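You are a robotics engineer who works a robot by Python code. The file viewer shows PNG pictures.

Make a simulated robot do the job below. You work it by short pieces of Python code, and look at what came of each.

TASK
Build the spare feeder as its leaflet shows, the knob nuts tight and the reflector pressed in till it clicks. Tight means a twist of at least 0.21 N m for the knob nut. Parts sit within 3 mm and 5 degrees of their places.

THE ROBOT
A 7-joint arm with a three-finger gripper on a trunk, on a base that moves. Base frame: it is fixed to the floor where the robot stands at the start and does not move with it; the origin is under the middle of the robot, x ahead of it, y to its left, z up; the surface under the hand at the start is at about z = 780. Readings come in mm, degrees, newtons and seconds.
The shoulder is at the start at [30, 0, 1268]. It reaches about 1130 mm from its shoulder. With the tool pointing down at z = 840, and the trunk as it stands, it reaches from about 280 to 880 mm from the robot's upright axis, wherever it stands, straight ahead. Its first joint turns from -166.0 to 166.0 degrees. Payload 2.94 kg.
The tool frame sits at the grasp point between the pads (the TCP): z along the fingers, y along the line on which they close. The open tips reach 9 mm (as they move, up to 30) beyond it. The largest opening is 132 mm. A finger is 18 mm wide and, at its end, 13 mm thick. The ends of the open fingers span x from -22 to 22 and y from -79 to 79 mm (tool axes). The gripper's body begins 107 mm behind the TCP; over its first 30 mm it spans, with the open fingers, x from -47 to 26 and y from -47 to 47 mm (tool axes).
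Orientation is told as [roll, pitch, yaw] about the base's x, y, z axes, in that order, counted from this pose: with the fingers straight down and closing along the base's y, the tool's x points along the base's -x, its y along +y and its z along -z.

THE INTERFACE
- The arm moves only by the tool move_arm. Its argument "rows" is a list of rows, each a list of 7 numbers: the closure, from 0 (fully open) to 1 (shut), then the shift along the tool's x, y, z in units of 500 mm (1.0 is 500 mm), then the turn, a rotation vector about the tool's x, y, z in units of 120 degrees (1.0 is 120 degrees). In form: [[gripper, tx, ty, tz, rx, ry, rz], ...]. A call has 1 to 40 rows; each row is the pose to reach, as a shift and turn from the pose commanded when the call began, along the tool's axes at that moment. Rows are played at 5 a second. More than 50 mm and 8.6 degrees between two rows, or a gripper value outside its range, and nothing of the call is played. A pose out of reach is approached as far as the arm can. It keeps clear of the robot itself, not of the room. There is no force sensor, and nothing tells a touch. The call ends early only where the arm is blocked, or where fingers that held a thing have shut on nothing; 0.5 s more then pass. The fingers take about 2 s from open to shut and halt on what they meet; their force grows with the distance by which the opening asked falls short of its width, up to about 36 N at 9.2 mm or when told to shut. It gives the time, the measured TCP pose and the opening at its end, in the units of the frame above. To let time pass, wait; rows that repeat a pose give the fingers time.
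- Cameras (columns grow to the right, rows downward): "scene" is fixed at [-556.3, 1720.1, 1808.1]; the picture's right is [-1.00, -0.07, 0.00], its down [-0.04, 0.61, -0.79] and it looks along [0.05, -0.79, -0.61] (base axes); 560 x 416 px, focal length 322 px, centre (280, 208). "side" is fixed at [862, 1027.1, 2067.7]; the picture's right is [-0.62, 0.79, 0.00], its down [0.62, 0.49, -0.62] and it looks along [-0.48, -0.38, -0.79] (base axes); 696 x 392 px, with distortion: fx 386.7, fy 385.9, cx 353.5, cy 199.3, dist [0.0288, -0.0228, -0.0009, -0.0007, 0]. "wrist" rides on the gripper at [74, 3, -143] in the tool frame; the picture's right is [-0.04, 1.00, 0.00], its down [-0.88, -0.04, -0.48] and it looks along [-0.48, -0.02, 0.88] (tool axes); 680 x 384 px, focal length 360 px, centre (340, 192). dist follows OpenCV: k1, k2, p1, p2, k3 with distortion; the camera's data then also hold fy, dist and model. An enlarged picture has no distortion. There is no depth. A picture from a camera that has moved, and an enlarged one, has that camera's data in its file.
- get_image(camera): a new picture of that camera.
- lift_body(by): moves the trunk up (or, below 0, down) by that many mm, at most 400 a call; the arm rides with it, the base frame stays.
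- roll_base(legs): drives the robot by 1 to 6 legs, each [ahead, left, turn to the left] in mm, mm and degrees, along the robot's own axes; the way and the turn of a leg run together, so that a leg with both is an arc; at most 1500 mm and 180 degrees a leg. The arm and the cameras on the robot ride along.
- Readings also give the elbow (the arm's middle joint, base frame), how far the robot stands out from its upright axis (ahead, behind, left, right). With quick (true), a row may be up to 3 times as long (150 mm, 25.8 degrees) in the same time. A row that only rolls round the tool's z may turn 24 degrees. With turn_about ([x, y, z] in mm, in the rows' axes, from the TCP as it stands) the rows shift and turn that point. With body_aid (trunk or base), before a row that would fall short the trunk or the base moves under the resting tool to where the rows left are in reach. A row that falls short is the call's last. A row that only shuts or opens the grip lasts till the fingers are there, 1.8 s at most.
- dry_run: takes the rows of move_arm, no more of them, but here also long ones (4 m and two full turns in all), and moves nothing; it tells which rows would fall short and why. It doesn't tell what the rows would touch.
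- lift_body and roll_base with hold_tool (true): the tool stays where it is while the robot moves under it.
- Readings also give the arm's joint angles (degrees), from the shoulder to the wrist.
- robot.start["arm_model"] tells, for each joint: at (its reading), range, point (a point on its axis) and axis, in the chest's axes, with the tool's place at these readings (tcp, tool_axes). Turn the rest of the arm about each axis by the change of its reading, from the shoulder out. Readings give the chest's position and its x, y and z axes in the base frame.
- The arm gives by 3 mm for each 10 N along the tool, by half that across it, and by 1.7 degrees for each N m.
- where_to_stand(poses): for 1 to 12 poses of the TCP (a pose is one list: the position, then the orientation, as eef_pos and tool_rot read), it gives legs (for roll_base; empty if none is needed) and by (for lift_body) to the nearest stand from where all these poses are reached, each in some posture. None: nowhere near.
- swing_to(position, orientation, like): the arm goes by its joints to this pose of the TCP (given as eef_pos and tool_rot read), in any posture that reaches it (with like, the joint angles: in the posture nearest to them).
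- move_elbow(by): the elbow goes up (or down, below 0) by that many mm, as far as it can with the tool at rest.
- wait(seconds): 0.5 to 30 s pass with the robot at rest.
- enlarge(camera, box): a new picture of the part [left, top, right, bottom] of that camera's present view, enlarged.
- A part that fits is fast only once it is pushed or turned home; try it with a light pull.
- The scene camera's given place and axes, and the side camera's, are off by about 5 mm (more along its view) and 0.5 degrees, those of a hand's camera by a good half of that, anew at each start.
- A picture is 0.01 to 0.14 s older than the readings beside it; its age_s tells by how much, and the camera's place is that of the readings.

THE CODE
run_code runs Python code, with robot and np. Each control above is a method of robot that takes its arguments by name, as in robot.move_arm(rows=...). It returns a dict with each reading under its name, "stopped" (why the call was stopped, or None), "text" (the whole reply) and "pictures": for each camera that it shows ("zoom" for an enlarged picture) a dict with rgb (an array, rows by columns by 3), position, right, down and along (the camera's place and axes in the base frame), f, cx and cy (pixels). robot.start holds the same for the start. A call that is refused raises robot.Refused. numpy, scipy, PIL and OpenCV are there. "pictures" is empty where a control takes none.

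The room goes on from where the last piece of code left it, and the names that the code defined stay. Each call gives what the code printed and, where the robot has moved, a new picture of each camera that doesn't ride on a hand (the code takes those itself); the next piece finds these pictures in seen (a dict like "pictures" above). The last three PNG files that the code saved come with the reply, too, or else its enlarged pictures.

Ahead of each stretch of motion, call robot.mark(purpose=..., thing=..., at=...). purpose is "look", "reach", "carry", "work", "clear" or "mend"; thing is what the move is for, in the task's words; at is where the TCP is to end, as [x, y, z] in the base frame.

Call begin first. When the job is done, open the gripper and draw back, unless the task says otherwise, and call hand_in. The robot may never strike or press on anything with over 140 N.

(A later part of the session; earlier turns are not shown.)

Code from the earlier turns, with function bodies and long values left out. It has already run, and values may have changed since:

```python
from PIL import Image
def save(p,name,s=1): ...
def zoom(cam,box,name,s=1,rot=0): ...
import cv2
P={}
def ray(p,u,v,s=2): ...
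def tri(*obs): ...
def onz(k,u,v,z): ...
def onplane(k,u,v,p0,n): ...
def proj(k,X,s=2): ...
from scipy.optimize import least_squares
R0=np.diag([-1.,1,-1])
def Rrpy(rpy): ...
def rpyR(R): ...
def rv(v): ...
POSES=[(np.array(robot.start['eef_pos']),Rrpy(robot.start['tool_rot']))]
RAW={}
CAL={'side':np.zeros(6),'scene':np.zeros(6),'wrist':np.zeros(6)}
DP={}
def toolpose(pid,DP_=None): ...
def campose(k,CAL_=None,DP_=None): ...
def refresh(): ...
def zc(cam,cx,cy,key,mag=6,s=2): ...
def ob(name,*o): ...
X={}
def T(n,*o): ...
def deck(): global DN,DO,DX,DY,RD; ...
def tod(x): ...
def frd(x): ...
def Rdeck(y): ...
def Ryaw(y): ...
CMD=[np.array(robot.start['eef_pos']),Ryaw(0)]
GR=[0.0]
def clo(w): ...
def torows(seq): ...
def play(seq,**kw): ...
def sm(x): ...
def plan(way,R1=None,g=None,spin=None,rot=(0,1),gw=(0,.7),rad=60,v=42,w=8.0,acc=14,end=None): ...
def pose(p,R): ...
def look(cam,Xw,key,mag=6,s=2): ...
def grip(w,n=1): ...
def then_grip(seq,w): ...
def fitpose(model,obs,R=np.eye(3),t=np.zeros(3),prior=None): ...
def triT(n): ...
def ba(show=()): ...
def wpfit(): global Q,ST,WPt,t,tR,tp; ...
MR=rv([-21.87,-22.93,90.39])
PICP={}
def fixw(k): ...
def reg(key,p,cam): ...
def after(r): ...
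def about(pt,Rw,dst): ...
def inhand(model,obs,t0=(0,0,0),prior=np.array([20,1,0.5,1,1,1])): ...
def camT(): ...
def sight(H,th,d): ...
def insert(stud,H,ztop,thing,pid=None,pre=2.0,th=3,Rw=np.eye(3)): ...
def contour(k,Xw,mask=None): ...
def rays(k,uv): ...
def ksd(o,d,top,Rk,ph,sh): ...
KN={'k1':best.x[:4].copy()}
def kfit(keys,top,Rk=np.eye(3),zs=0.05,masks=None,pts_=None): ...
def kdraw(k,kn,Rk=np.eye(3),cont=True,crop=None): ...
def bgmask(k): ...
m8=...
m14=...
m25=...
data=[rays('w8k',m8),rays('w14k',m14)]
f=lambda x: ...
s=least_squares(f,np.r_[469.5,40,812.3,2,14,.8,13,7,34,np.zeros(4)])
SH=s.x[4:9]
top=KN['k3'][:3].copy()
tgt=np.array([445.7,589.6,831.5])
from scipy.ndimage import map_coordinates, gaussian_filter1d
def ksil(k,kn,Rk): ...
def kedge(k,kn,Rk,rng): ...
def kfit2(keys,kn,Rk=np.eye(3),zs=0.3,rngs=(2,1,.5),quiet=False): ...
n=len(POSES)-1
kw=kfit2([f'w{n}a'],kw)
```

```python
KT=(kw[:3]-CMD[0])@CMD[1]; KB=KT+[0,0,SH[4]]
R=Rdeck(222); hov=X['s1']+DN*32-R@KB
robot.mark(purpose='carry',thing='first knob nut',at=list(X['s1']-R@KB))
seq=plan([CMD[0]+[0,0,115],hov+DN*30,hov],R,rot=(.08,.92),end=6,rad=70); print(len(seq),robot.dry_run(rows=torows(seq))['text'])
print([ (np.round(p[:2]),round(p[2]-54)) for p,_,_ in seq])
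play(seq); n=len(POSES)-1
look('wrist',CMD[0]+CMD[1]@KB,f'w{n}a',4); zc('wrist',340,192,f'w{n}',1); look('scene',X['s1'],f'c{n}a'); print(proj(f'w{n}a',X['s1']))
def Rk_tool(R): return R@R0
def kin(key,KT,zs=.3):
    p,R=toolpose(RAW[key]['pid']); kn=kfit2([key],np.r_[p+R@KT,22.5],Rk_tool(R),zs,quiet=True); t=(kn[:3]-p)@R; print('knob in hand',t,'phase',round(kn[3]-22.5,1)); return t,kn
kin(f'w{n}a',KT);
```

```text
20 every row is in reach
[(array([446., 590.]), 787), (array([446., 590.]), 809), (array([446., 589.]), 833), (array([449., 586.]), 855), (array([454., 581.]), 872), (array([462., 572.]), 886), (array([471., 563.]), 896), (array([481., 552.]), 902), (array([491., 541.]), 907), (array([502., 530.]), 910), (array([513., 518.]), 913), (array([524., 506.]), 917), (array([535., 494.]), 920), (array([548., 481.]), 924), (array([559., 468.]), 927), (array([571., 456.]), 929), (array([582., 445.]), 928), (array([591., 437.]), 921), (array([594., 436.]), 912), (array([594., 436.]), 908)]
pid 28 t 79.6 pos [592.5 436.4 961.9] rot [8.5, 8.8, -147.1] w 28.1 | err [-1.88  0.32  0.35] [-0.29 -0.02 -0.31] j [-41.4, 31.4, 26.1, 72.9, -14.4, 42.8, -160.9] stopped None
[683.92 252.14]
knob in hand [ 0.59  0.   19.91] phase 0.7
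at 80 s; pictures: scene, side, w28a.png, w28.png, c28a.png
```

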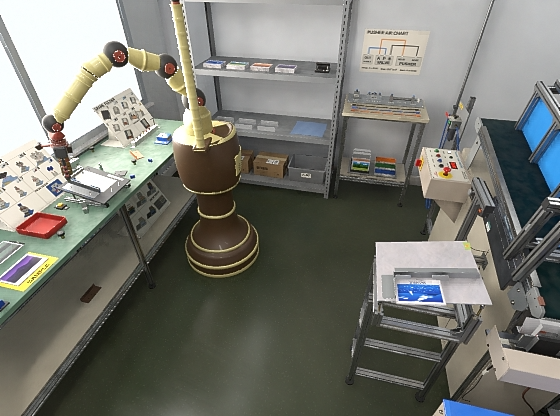

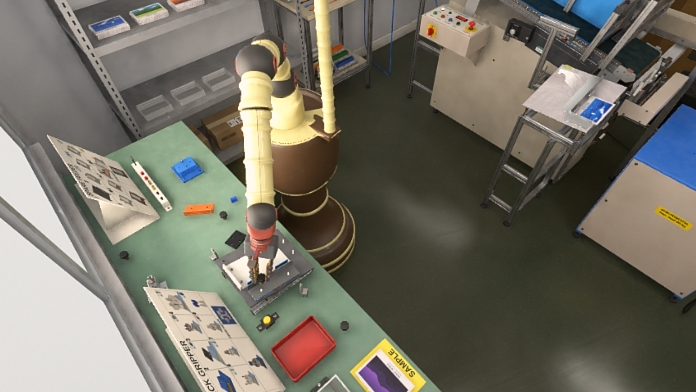

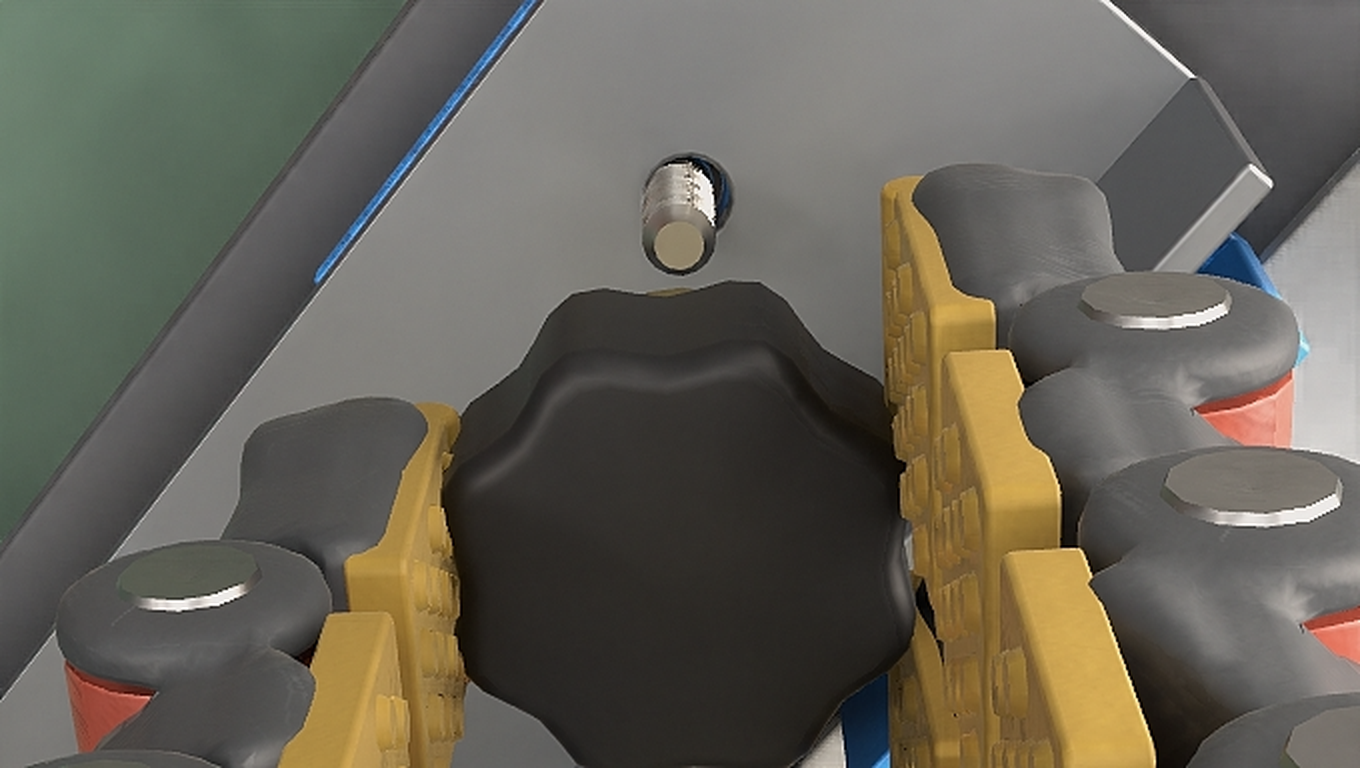

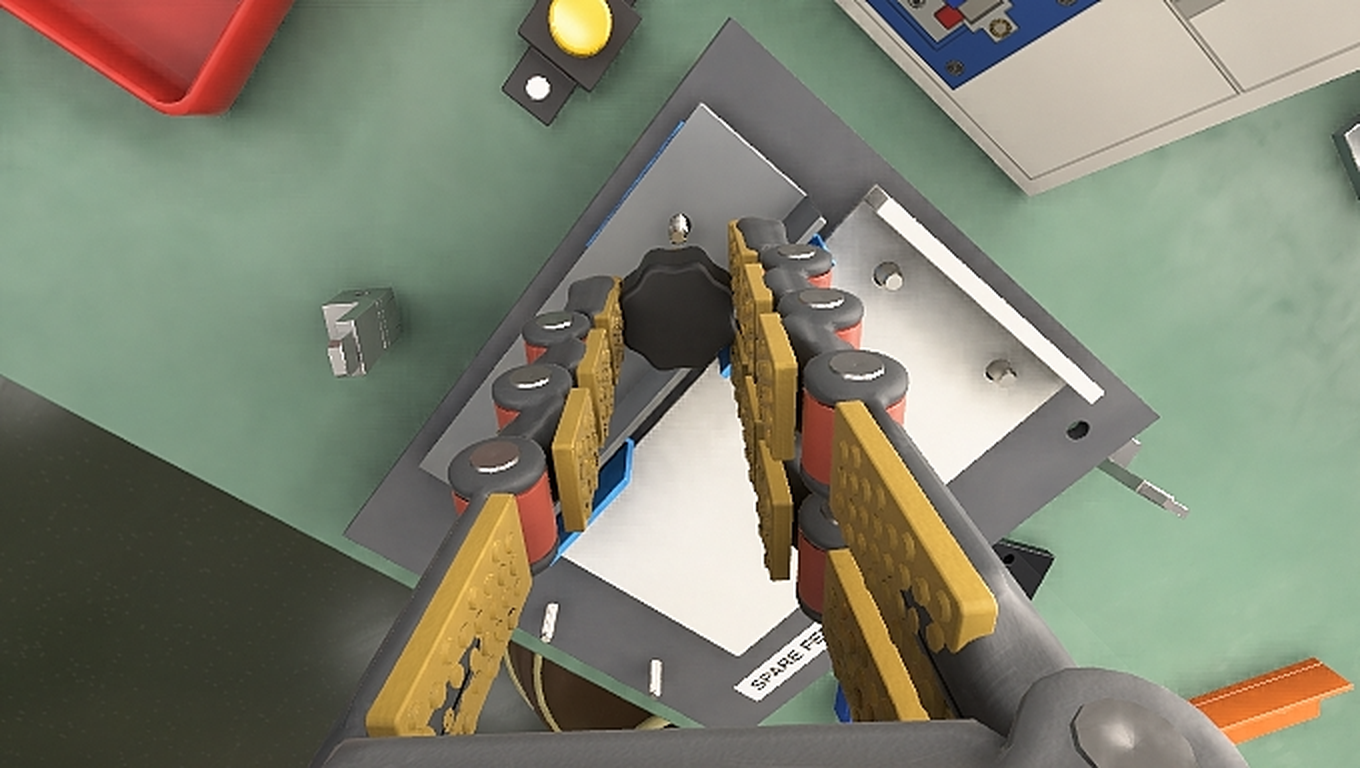

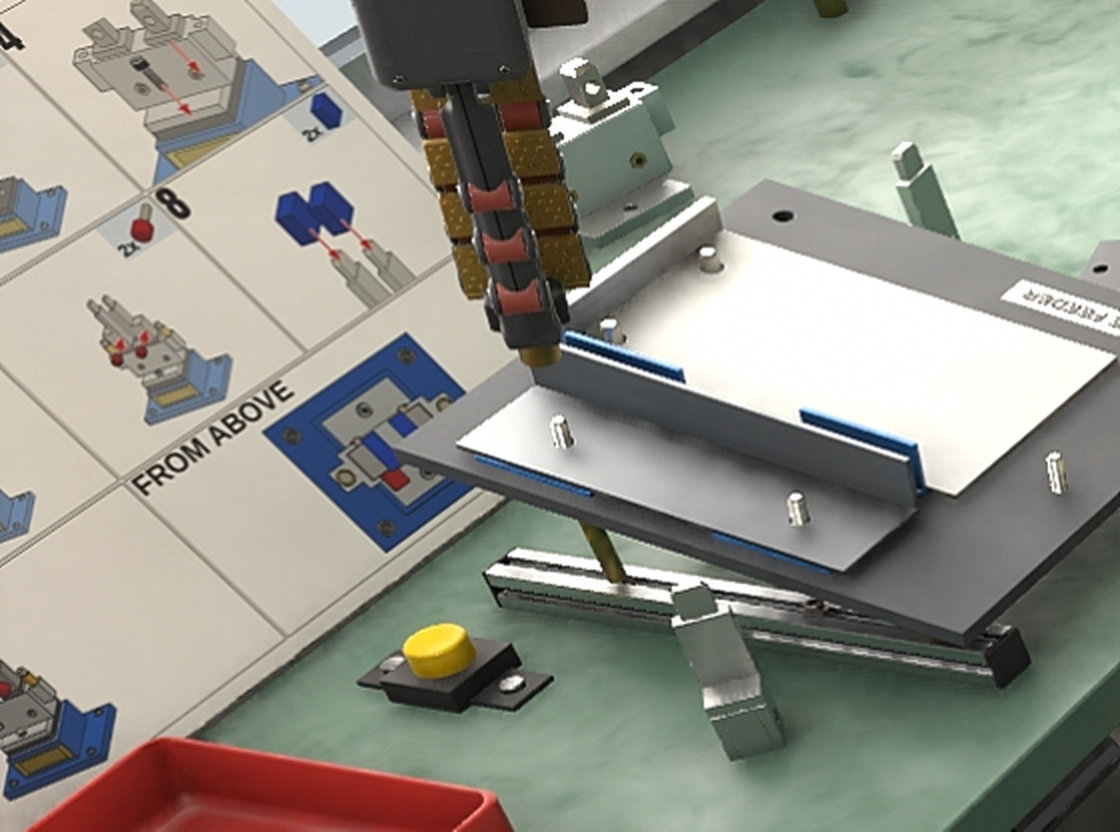

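```python
ob('s1',('w28a',679,245));ob('cC',('w28',729,17));ob('cD',('w28',1160,417));ob('cB',('w28',343,535));ob('hole',('w28',1078,429));ob('lb1',('w28',756,701));ob('pin2',('w28',893,281))
import time; t0=time.time(); ba(('s1','s2','s3','s4','hole'));deck(); print(time.time()-t0)
pl=lambda k,u,v,z: onplane(k,u,v,DO+DN*z,DN)
LM={'cC':X['cC'],'cD':X['cD'],'cB':X['cB'],'hole':X['hole'],'lb1':X['lb1'],'rc1':pl('w28',702,103,6),'rc2':pl('w28',420,465,6),'wp2':pl('w28',738,656,2.3),'lipA':pl('w28',1098,399,19.8),'lipB':pl('w28',882,204,19.8),'pin2':X['pin2'],'pin1':X['pin1']}
def rect(k,Xw,half=9,res=.1):
    g=np.arange(-half,half+1e-6,res); q=Xw+g[None,:,None]*DX+g[:,None,None]*DY; uv=proj(k,q.reshape(-1,3),1).reshape(len(g),len(g),2)-.5
    return cv2.remap(np.asarray(P[k]['rgb']).astype('uint8'),uv[...,0].astype('float32'),uv[...,1].astype('float32'),cv2.INTER_LINEAR,borderMode=cv2.BORDER_REPLICATE)
def qlook(cam,Xw,key,mag=6):
    W,H_={'side':(696,392),'scene':(560,416),'wrist':(680,384)}[cam]; p0=robot.start['pictures'][cam]
    if cam=='wrist': p,R=toolpose(len(POSES)-1); o=p+R@camT(); R=R@MR@rv(CAL['wrist'][3:])
    else: reg('_',p0,cam); o,R=campose('_'); del RAW['_']
    q=R.T@(np.asarray(Xw)-o); cx,cy=p0['cx']+p0['f']*q[0]/q[2],p0['cy']+p0['f']*q[1]/q[2]
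    if not(8<cx<W-8 and 8<cy<H_-8): return None
    w=W/mag;h=H_/mag; l=min(max(cx-w/2,0),W-w); t=min(max(cy-h/2,0),H_-h)
    z=robot.enlarge(camera=cam,box=[int(round(l)),int(round(t)),int(round(l+w)),int(round(t+h))])['pictures']['zoom']
    P[key]=dict(z); reg(key,z,cam); o,R=campose(key); P[key].update(position=o,right=R[:,0],down=R[:,1],along=R[:,2]); return (cx,cy)
REF={}; t0=time.time()
for k,v in LM.items():
    if qlook('wrist',v,'w28_'+k): REF[k]=rect('w28_'+k,v)
print(time.time()-t0,list(REF),{k:tod(v) for k,v in LM.items()})
L=list(REF.values()); L+= [L[0]*0]*(12-len(L))
Image.fromarray(np.vstack([np.hstack(L[:6]),np.hstack(L[6:12])])).save('a.png')
print('wall top',tod(tri(('w28a',1263,175),('s25a',399,558))[0]))
```

```text
rms 0.69
side [-2.55  2.26 -0.29  0.28 -0.21  0.08] sd [1.62 1.95 2.01 0.07 0.06 0.06]
scene [-4.23  9.53 -6.87 -0.23 -0.05  0.06] sd [2.77 2.32 2.06 0.05 0.07 0.07]
wrist [ 1.58  2.42  1.62 -0.16 -0.27  0.47] sd [0.3  0.52 0.85 0.08 0.07 0.06]
  big or_c2 cp [-1.11 -2.68]
dp 0 [ 0.44 -0.59 -1.01 -0.   -0.03 -0.01]
dp 2 [ 0.06 -0.17  0.47 -0.06  0.02 -0.06]
dp 4 [-0.27  0.24  0.25  0.02  0.11  0.01]
dp 5 [-0.37  0.14  0.41 -0.01  0.06 -0.  ]
dp 8 [-0.75 -0.23  0.13  0.   -0.01 -0.03]
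dp 9 [ 0.36 -0.19 -0.05 -0.01  0.02  0.06]
dp 11 [-0.2  -0.37 -0.43 -0.01  0.04  0.05]
dp 12 [-0.04 -0.46 -0.09 -0.    0.   -0.  ]
dp 14 [ 0.21 -0.28  0.7  -0.   -0.02  0.01]
dp 16 [ 0.46  0.62 -0.31  0.02 -0.    0.07]
dp 17 [-0.06 -0.09 -0.06 -0.    0.    0.  ]
dp 19 [ 0.21  0.46 -0.72  0.01  0.01  0.02]
dp 21 [ 0.08  1.55  0.25  0.03 -0.03 -0.06]
dp 28 [-0.31 -0.36  0.48 -0.14 -0.08 -0.15]
hole [620.06 247.88 866.35] sd [0.34 0.47 0.99]
s1 [612.62 433.27 877.88] sd [0.37 0.32 0.98]
s2 [506.98 451.28 855.37] sd [0.39 0.35 0.97]
s3 [427.03 393.86 840.27] sd [0.43 0.49 1.08]
s4 [416.67 332.94 840.4 ] sd [0.38 0.46 1.07]
deck [533.39 357.66 843.97] [ -0.04 -12.09  -9.5 ]
2.0112922191619873
6.92436957359314 ['cC', 'cD', 'cB', 'hole', 'lb1', 'rc1', 'rc2', 'wp2', 'lipA', 'lipB', 'pin2', 'pin1'] {'cC': array([131.1 , 114.73,   0.07]), 'cD': array([ 130.57, -114.73,   -0.07]), 'cB': array([-130.31,  114.57,   -0.07]), 'hole': array([105.99, -93.96,   0.11]), 'lb1': array([ -98.7 , -101.46,    0.56]), 'rc1': array([106.84, 106.18,   6.  ]), 'rc2': array([-71.9 , 107.14,   6.  ]), 'wp2': array([-78.1, -70.5,   2.3]), 'lipA': array([120.61, -70.32,  19.8 ]), 'lipB': array([120.66,  43.72,  19.8 ]), 'pin2': array([104.13,  17.89,  12.75]), 'pin1': array([103.87, -44.  ,  12.52])}
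wall top [106.6   58.69  32.22]
at 80 s; pictures: a.png
```

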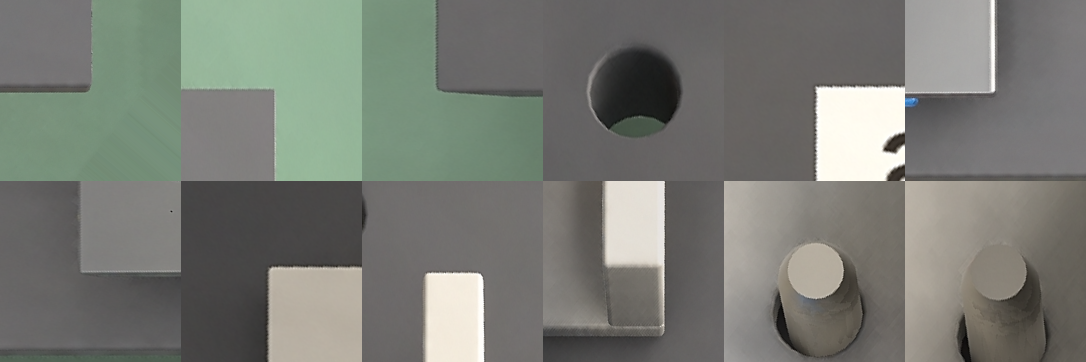

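```python
def gm(im):
    a=cv2.GaussianBlur(im.astype('float32'),(0,0),1.5); g=np.sqrt((cv2.Sobel(a,cv2.CV_32F,1,0)**2+cv2.Sobel(a,cv2.CV_32F,0,1)**2).sum(2)); return np.sqrt(g)
def match(ref,cur,half=5.5,res=.1):
    a=gm(ref);b=gm(cur); c=a.shape[0]//2; h=int(half/res); m=cv2.matchTemplate(b,a[c-h:c+h+1,c-h:c+h+1],cv2.TM_CCOEFF_NORMED); _,v,_,(x,y)=cv2.minMaxLoc(m)
    return (np.array([x,y])+h-b.shape[0]//2)*res,v
TRK={}
def track(show=False,names=None):
    n=len(POSES)-1; DP.pop(n,None); o_=[]; ims=[]
    for k in (names or REF):
        key=f'w{n}_{k}'
        if not qlook('wrist',LM[k],key): continue
        cur=rect(key,LM[k],11); d,v=match(REF[k],cur); ims.append(cur)
        if v>0.62 and np.abs(d).max()<5.4: o_.append((k,key,proj(key,LM[k]+d[0]*DX+d[1]*DY),v))
    p,R=POSES[n]
    def res(x,raw=False):
        e=[]
        for k,key,uv,v in o_:
            o,Rc=campose(key,None,{n:x}); q=Rc.T@(LM[k]-o); r=RAW[key]; e.append(((q[:2]/q[2]*r['f']+[r['cx'],r['cy']])*2-uv)/2/r['f']*q[2])
        e=np.array(e).reshape(-1,2)
        if raw: return e
        e=e.ravel()/.15; return np.r_[np.sign(e)*2*np.sqrt(np.log1p((e/2)**2)),x[:3]/2,(RD.T@x[3:])/[.15,.15,.6]]
    s=least_squares(res,np.zeros(6)); DP[n]=s.x; e=res(s.x,True); sd=np.sqrt(np.diag(np.linalg.inv(s.jac.T@s.jac)))
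    TRK[n]=(RD.T@s.x[:3],RD.T@s.x[3:])
    print('  track: off',TRK[n][0],'rot',TRK[n][1],'sd z,yaw',sd[[2,5]],'tcp deck',tod(p+s.x[:3]),[(k,round(float(np.abs(ee).max()),1)) for (k,_,_,_),ee in zip(o_,e)])
    for k in list(RAW):
        if k.startswith(f'w{n}_'): del RAW[k],P[k]
    refresh()
    if show and ims: Image.fromarray(np.hstack(ims)).save('t.png')
    return TRK[n]
KT=np.array([.55,0,19.95]); KB=KT+[0,0,SH[4]]
R=Rdeck(222); p1=X['s1']-DN*3-R@KB-RD@((RD.T@DP[28][:3])*[.5,.5,0])
robot.mark(purpose='carry',thing='first knob nut',at=list(p1))
play(plan([p1+DN*12,p1],R,v=10,acc=6,end=1.5,rad=5)); n=len(POSES)-1
track(); look('wrist',CMD[0]+CMD[1]@KT,f'w{n}a',4); kin(f'w{n}a',KT,zs=50); look('scene',X['s1'],f'c{n}a');
```

```text
pid 29 t 81.7 pos [602.4 433.9 926.1] rot [8.0, 9.0, -146.7] w 28.1 | err [ 0.58 -1.05 -1.17] [0.19 0.04 0.2 ] j [-40.6, 34.2, 26.9, 71.7, -14.4, 39.9, -161.6] stopped None
  track: off [ 0.42 -0.61 -0.16] rot [0.29 0.03 0.27] sd z,yaw [0.15 0.03] tcp deck [71.38 86.87 69.89] [('cC', 0.1), ('cD', 0.0), ('cB', 0.1), ('hole', 0.0), ('rc1', 0.0), ('rc2', 0.0), ('wp2', 0.1), ('lipA', 0.0), ('lipB', 0.1), ('pin2', 0.0), ('pin1', 0.0)]
knob in hand [ 0.72  0.03 19.48] phase 0.6
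at 82 s; pictures: scene, side, w29a.png, c29a.png
```

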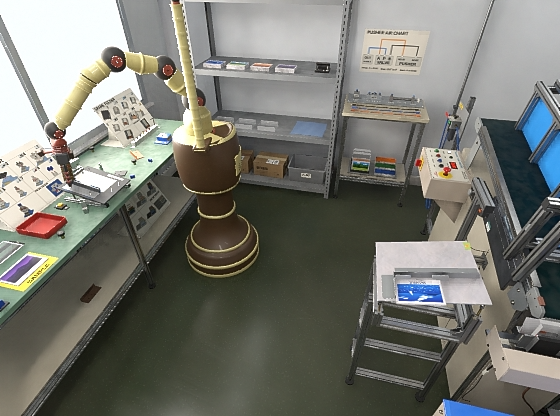

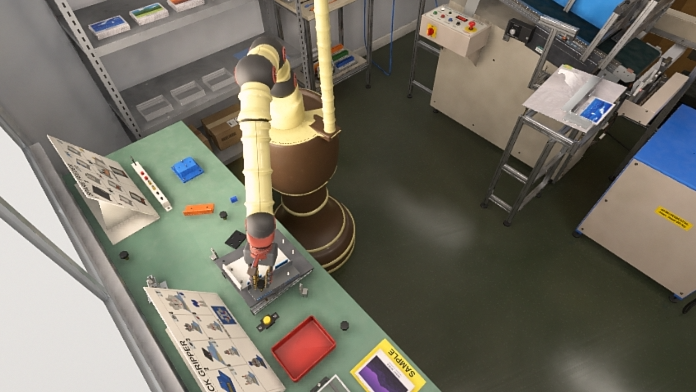

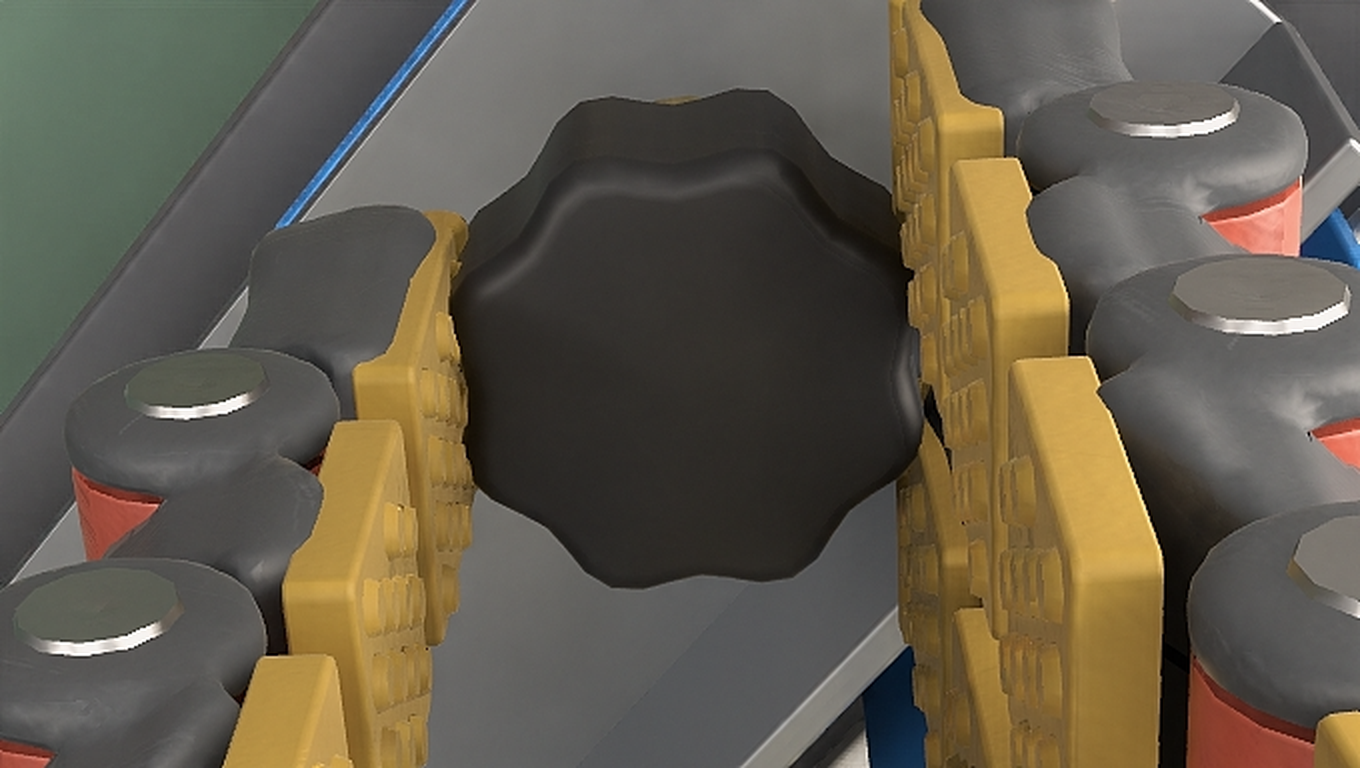

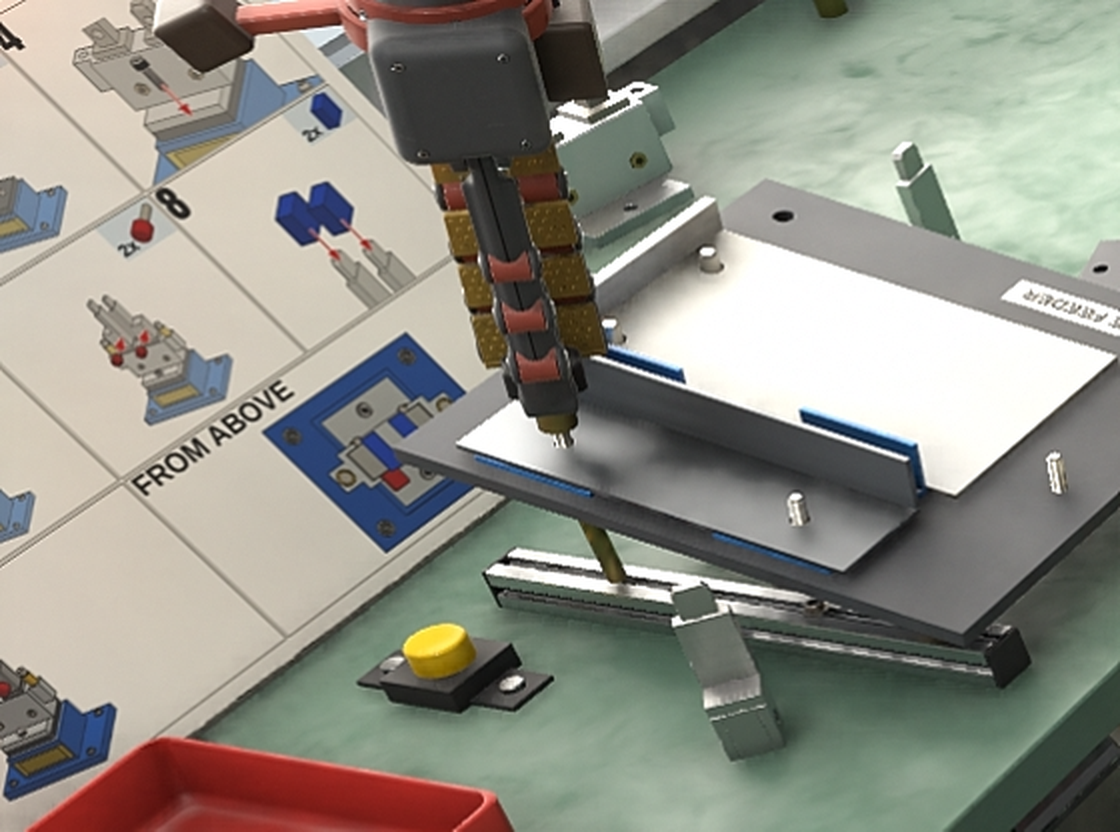

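```python
p1=CMD[0]-DN*4+DY*0.3-DX*0.2
robot.mark(purpose='carry',thing='first knob nut',at=list(p1))
play(plan([p1],v=1.5,acc=1.5,end=1.5)); n=len(POSES)-1
track(); look('wrist',CMD[0]+CMD[1]@KT,f'w{n}a',4); kin(f'w{n}a',KT,zs=50); look('scene',X['s1'],f'c{n}a');
import os; os.remove(f'w{n}a.png')
```

```text
pid 30 t 82.7 pos [602.7 434.  923.8] rot [8.0, 8.9, -146.7] w 28.1 | err [ 0.19 -1.14  0.49] [0.14 0.13 0.2 ] j [-40.7, 34.7, 26.9, 71.4, -14.4, 39.8, -161.4] stopped None
  track: off [-0.01 -0.36  0.1 ] rot [0.2  0.09 0.26] sd z,yaw [0.19 0.03] tcp deck [70.75 87.42 66.14] [('cC', 0.0), ('cD', 0.1), ('hole', 0.0), ('rc1', 0.0), ('rc2', 0.0), ('lipA', 0.0), ('lipB', 0.0), ('pin2', 0.1), ('pin1', 0.1)]
knob in hand [ 0.73  0.02 19.45] phase 0.6
at 83 s; pictures: scene, side, c30a.png
```

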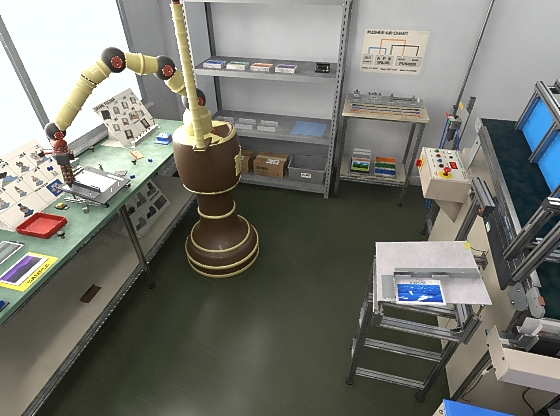

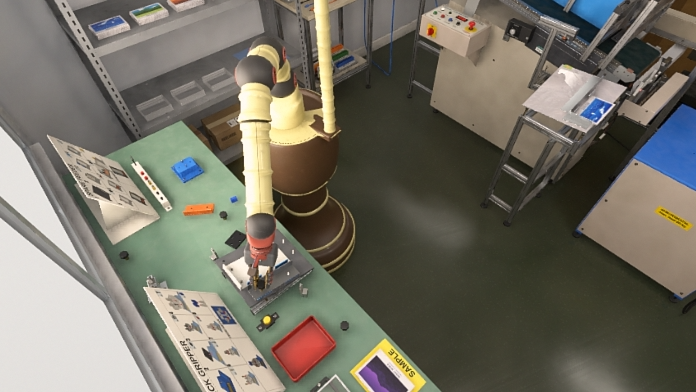

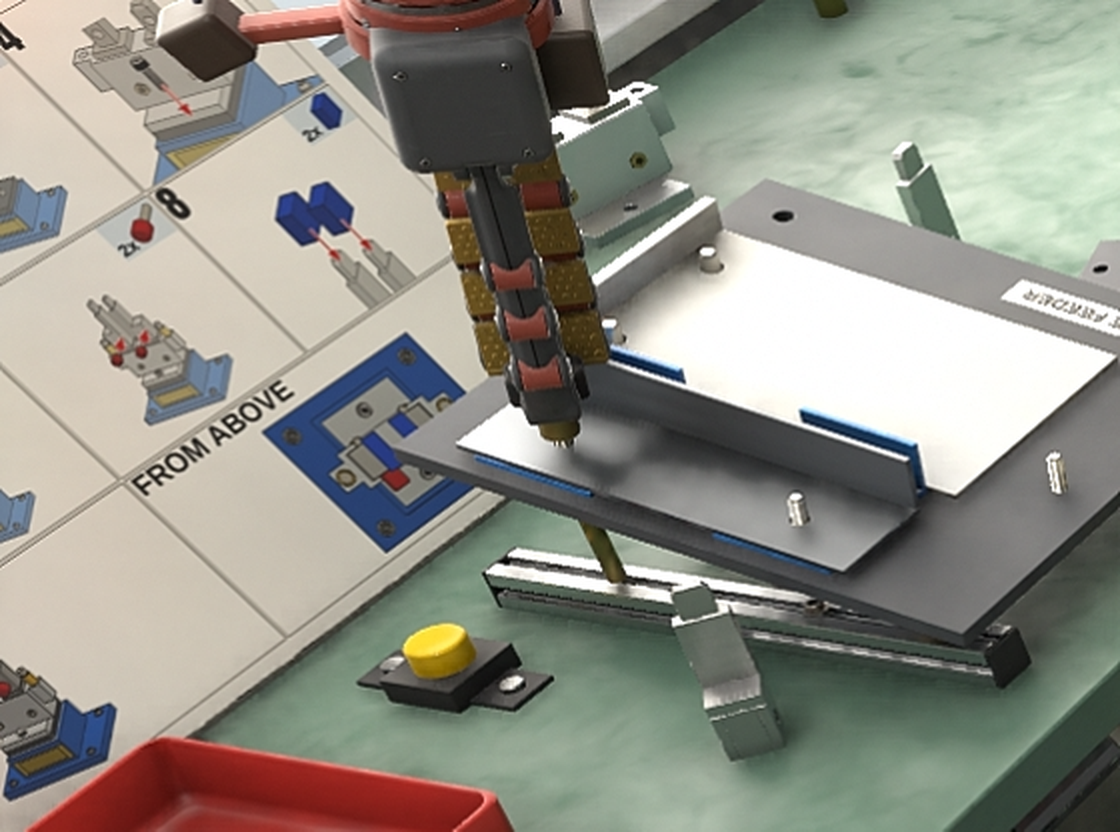

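```python
p1=CMD[0]-DN*1.5
play([(p1,CMD[1],1.0),(p1,CMD[1],clo(36))]); n=len(POSES)-1
track(); look('wrist',CMD[0]+CMD[1]@KT,f'w{n}a',4); t_,kn=kin(f'w{n}a',KT+[0,0,2],zs=50); print(tod(kn[:3])); look('scene',X['s1'],f'c{n}a');
Image.fromarray(kdraw(f'w{n}a',kn,Rk_tool(CMD[1]),cont=False)).save(f'w{n}a.png')
```

```text
pid 31 t 83.5 pos [602.6 435.3 920.7] rot [8.0, 8.9, -146.7] w 35.6 | err [-0.21  0.22 -1.15] [0.14 0.13 0.2 ] j [-40.6, 34.9, 26.9, 71.3, -14.4, 39.8, -161.5] stopped None
  track: off [ 0.09 -0.14  0.13] rot [0.16 0.08 0.28] sd z,yaw [0.19 0.03] tcp deck [70.86 87.64 64.67] [('cC', 0.0), ('cD', 0.1), ('hole', 0.0), ('rc1', 0.0), ('rc2', 0.0), ('lipA', 0.0), ('lipB', 0.1), ('pin2', 0.0), ('pin1', 0.1)]
knob in hand [ 0.25  0.55 21.18] phase 0.7
[71.38 87.46 43.49]
at 84 s; pictures: scene, side, c31a.png, w31a.png
```

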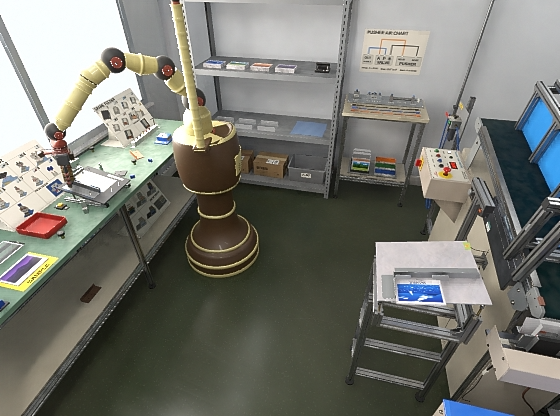

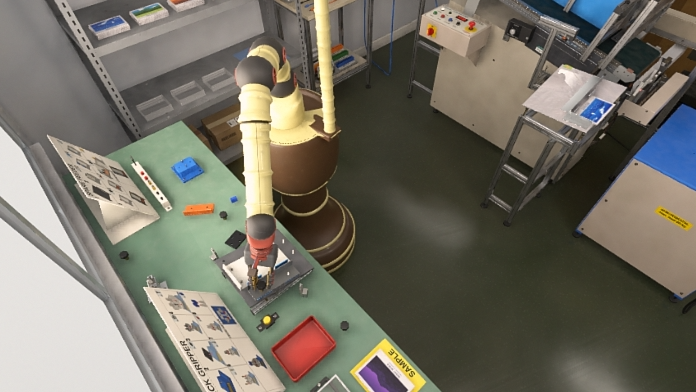

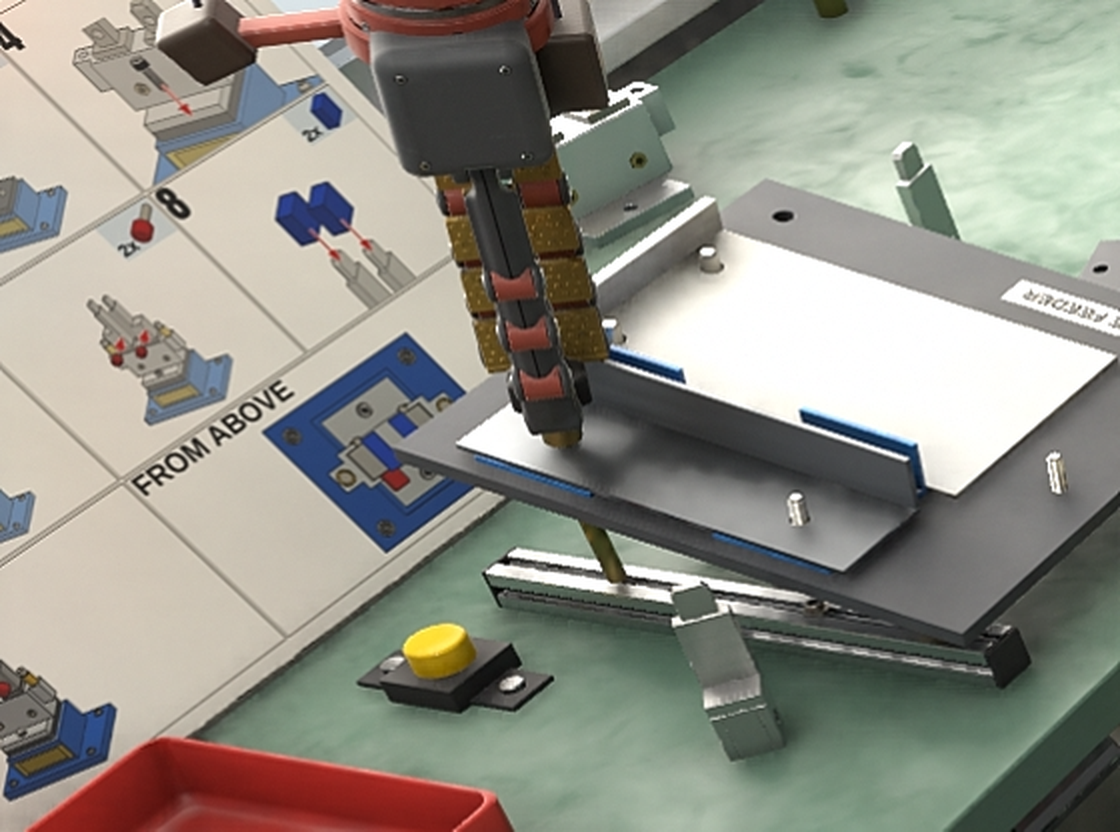

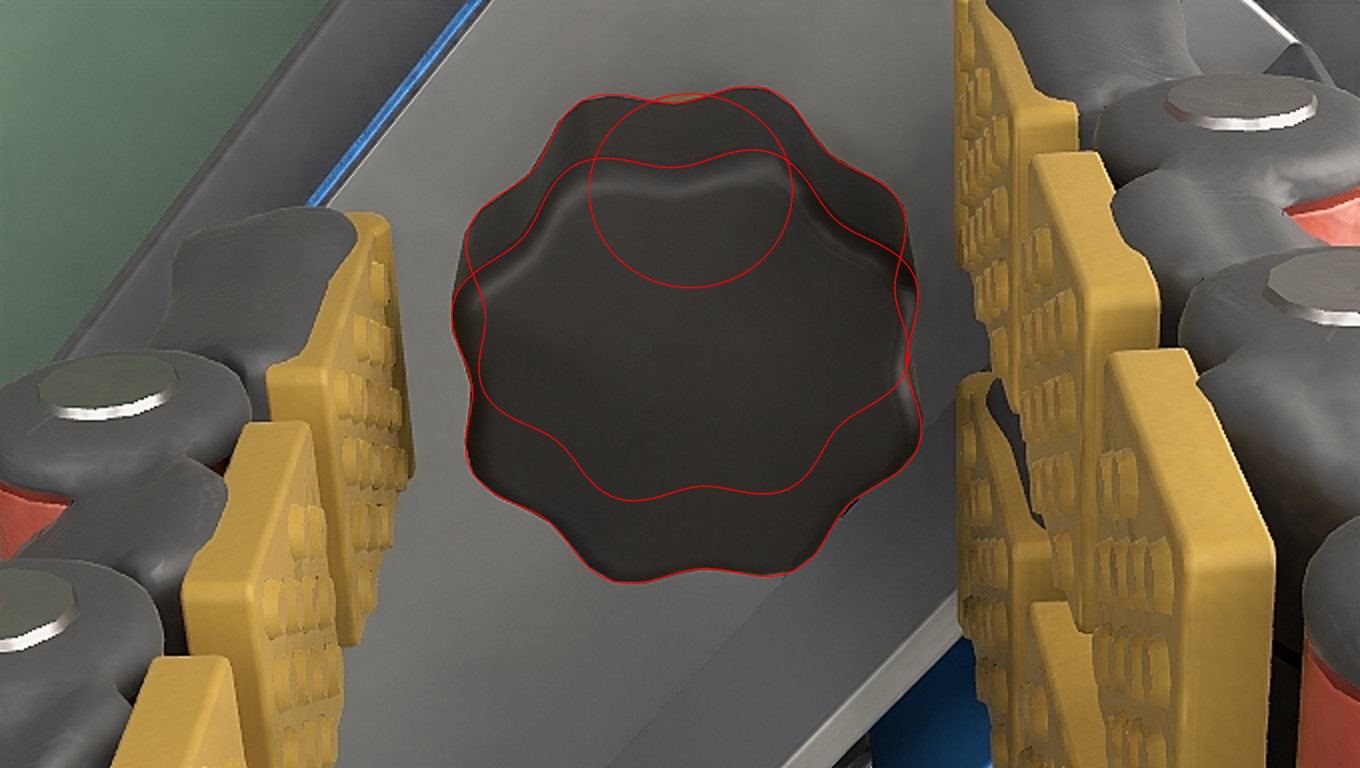

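```python
def roll(deg,dz=0,w=None,step=22.5,ease=True):
    p,R=CMD; g=GR[0] if w is None else clo(w)
    if ease and abs(deg)>60:
        n=int(np.ceil(abs(deg)/23.8+1)); st=np.r_[.5,np.ones(n-2),.5]
    else: st=np.ones(int(np.ceil(abs(deg)/step)))
    return [(p+R[:,2]*dz*f,R@rv([0,0,deg*f]),g) for f in np.cumsum(st)/st.sum()]
def psi(): return np.degrees(np.arctan2(-CMD[1][:,0]@DY,-CMD[1][:,0]@DX))
def kmeas(z=21,save_=True):
    n=len(POSES)-1; qlook('wrist',CMD[0]+CMD[1]@[0,0,z],f'w{n}a',4); t_,kn=kin(f'w{n}a',np.array([0,0,z]),zs=50); print('  knob top deck',tod(kn[:3]))
    if save_: Image.fromarray(kdraw(f'w{n}a',kn,Rk_tool(toolpose(n)[1]),cont=False)[::2,::2]).save(f'w{n}a.png')
    return t_,kn
p1=frd([71.3,87.7,65.7])
robot.mark(purpose='work',thing='first knob nut',at=list(p1-DN*1.4))
play([(p1,CMD[1],GR[0]),(p1,CMD[1],clo(22))])
try: play(roll(315,1.4))
except robot.Refused as e:
    print(e); p1=p1-DN*1.2; sv=list(CMD); CMD[0]=p1; s=roll(315); CMD[:]=sv; play([(p1,CMD[1],GR[0])]+s)
track(True); kmeas(22); look('scene',X['s1'],'ck');
```

```text
pid 32 t 84.4 pos [603.  435.3 922.2] rot [8.3, 8.8, -146.7] w 27.9 | err [-0.08  0.34 -0.89] [-0.16  0.05  0.15] j [-40.6, 34.9, 26.8, 71.2, -14.4, 40.0, -161.5] stopped None
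pid 33 t 87.8 pos [603.9 434.8 923.4] rot [11.7, 0.5, -102.8] w 27.9 | err [ 0.53 -0.11  1.68] [-0.    0.39 -0.35] j [-40.6, 29.8, 39.1, 61.3, -13.6, 42.7, 152.9] stopped None
  track: off [-0.23  0.04  0.79] rot [ 0.09  0.06 -0.17] sd z,yaw [0.25 0.05] tcp deck [71.07 87.74 65.09] [('hole', 0.0), ('rc1', 0.0), ('rc2', 0.0)]
knob in hand [-0.37  0.09 22.71] phase 0.4
  knob top deck [71.12 87.39 42.38]
at 88 s; pictures: scene, side, w33a.png, ck.png
```

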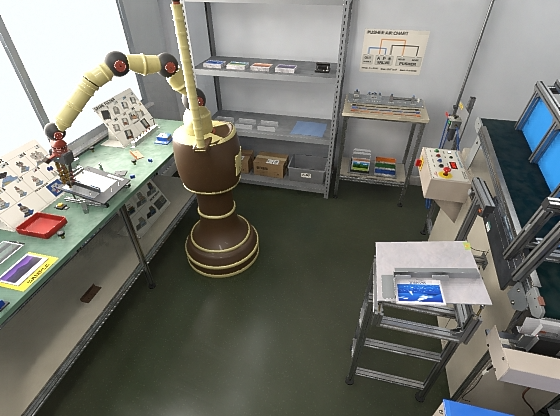

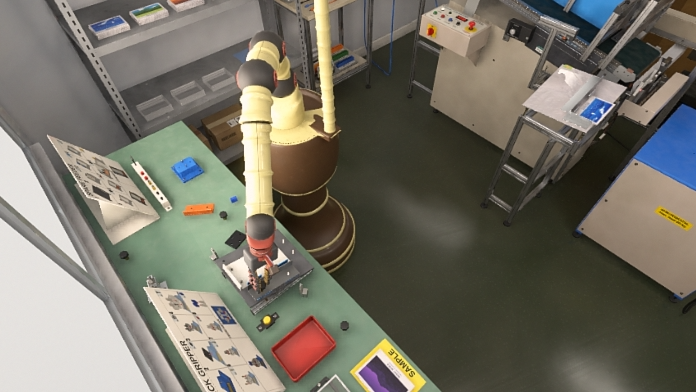

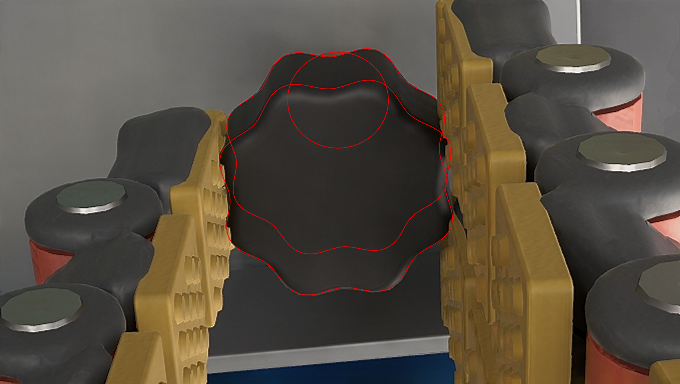

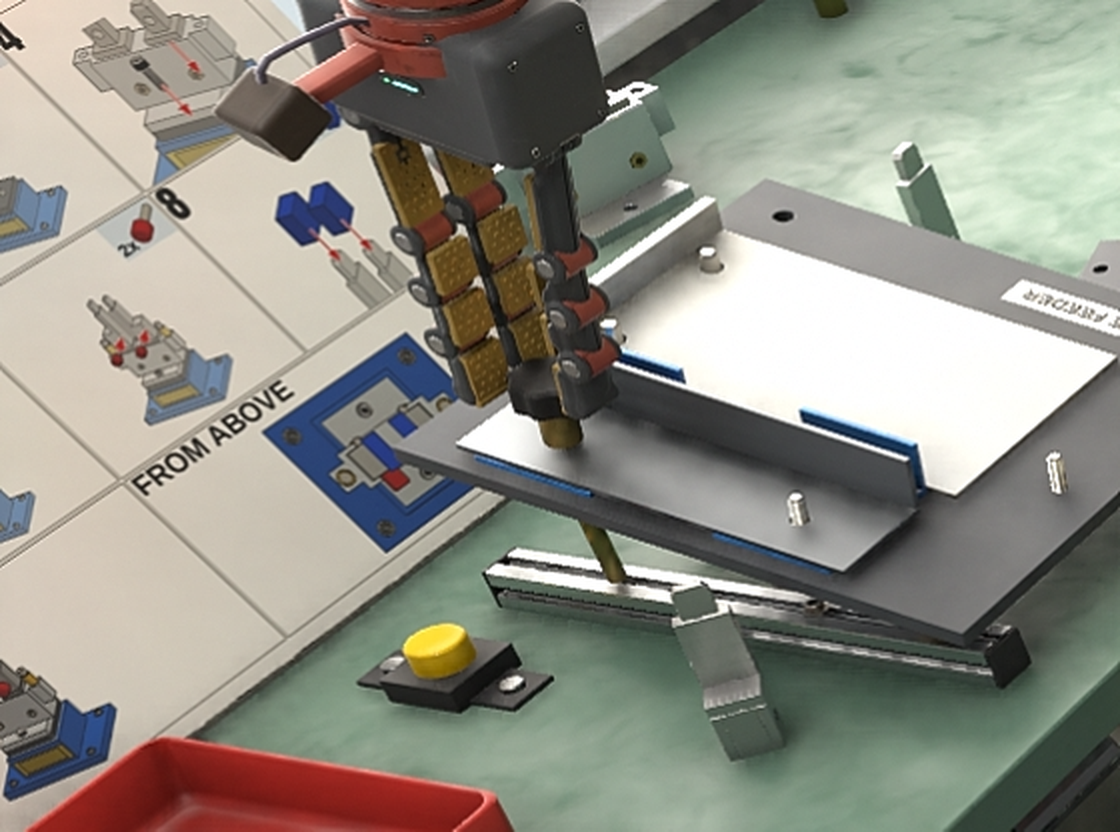

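```python
def back(xy,z,deg=315,w=37):
    p1=frd([xy[0],xy[1],z]); sv=list(CMD); CMD[0]=p1; s=roll(-deg,0,w); CMD[:]=sv
    play([(CMD[0].copy(),CMD[1],clo(w))]+s)
S1=(71.35,87.6)
back(S1,65.2); track(); t_,kn=kmeas(23,False)
if tod(kn[:3])[2]>41.5:
    play(grip(22)+roll(315,0.9,22)); track(); kmeas(23); look('scene',X['s1'],'ck');
```

```text
pid 34 t 91.9 pos [602.2 433.6 921.7] rot [8.1, 8.7, -146.7] w 36.5 | err [-1.01 -1.23 -0.91] [-0.05  0.24  0.18] j [-40.6, 35.4, 25.4, 72.5, -14.4, 39.6, -161.5] stopped None
  track: off [-0.09 -1.04  0.21] rot [0.12 0.14 0.33] sd z,yaw [0.19 0.03] tcp deck [71.26 86.56 65.41] [('cC', 0.0), ('cD', 0.0), ('hole', 0.0), ('rc1', 0.1), ('rc2', 0.0), ('lipA', 0.1), ('lipB', 0.1), ('pin2', 0.1), ('pin1', 0.1)]
knob in hand [ 0.72 -0.53 22.61] phase 0.1
  knob top deck [71.39 87.49 42.8 ]
pid 35 t 96.3 pos [601.  434.1 922.2] rot [11.9, 0.5, -102.6] w 27.6 | err [-2.4  -0.7   0.47] [-0.05  0.2  -0.15] j [-40.5, 30.0, 37.9, 62.7, -13.7, 42.1, 152.9] stopped None
  track: off [-0.25 -0.72  0.74] rot [0.14 0.07 0.02] sd z,yaw [0.23 0.04] tcp deck [71.1  86.88 65.04] [('hole', 0.0), ('rc1', 0.0), ('rc2', 0.0), ('wp2', 0.0)]
knob in hand [ 0.49  0.08 23.71] phase 0.7
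  knob top deck [71.17 87.42 41.33]
at 96 s; pictures: scene, side, w35a.png, ck.png
```

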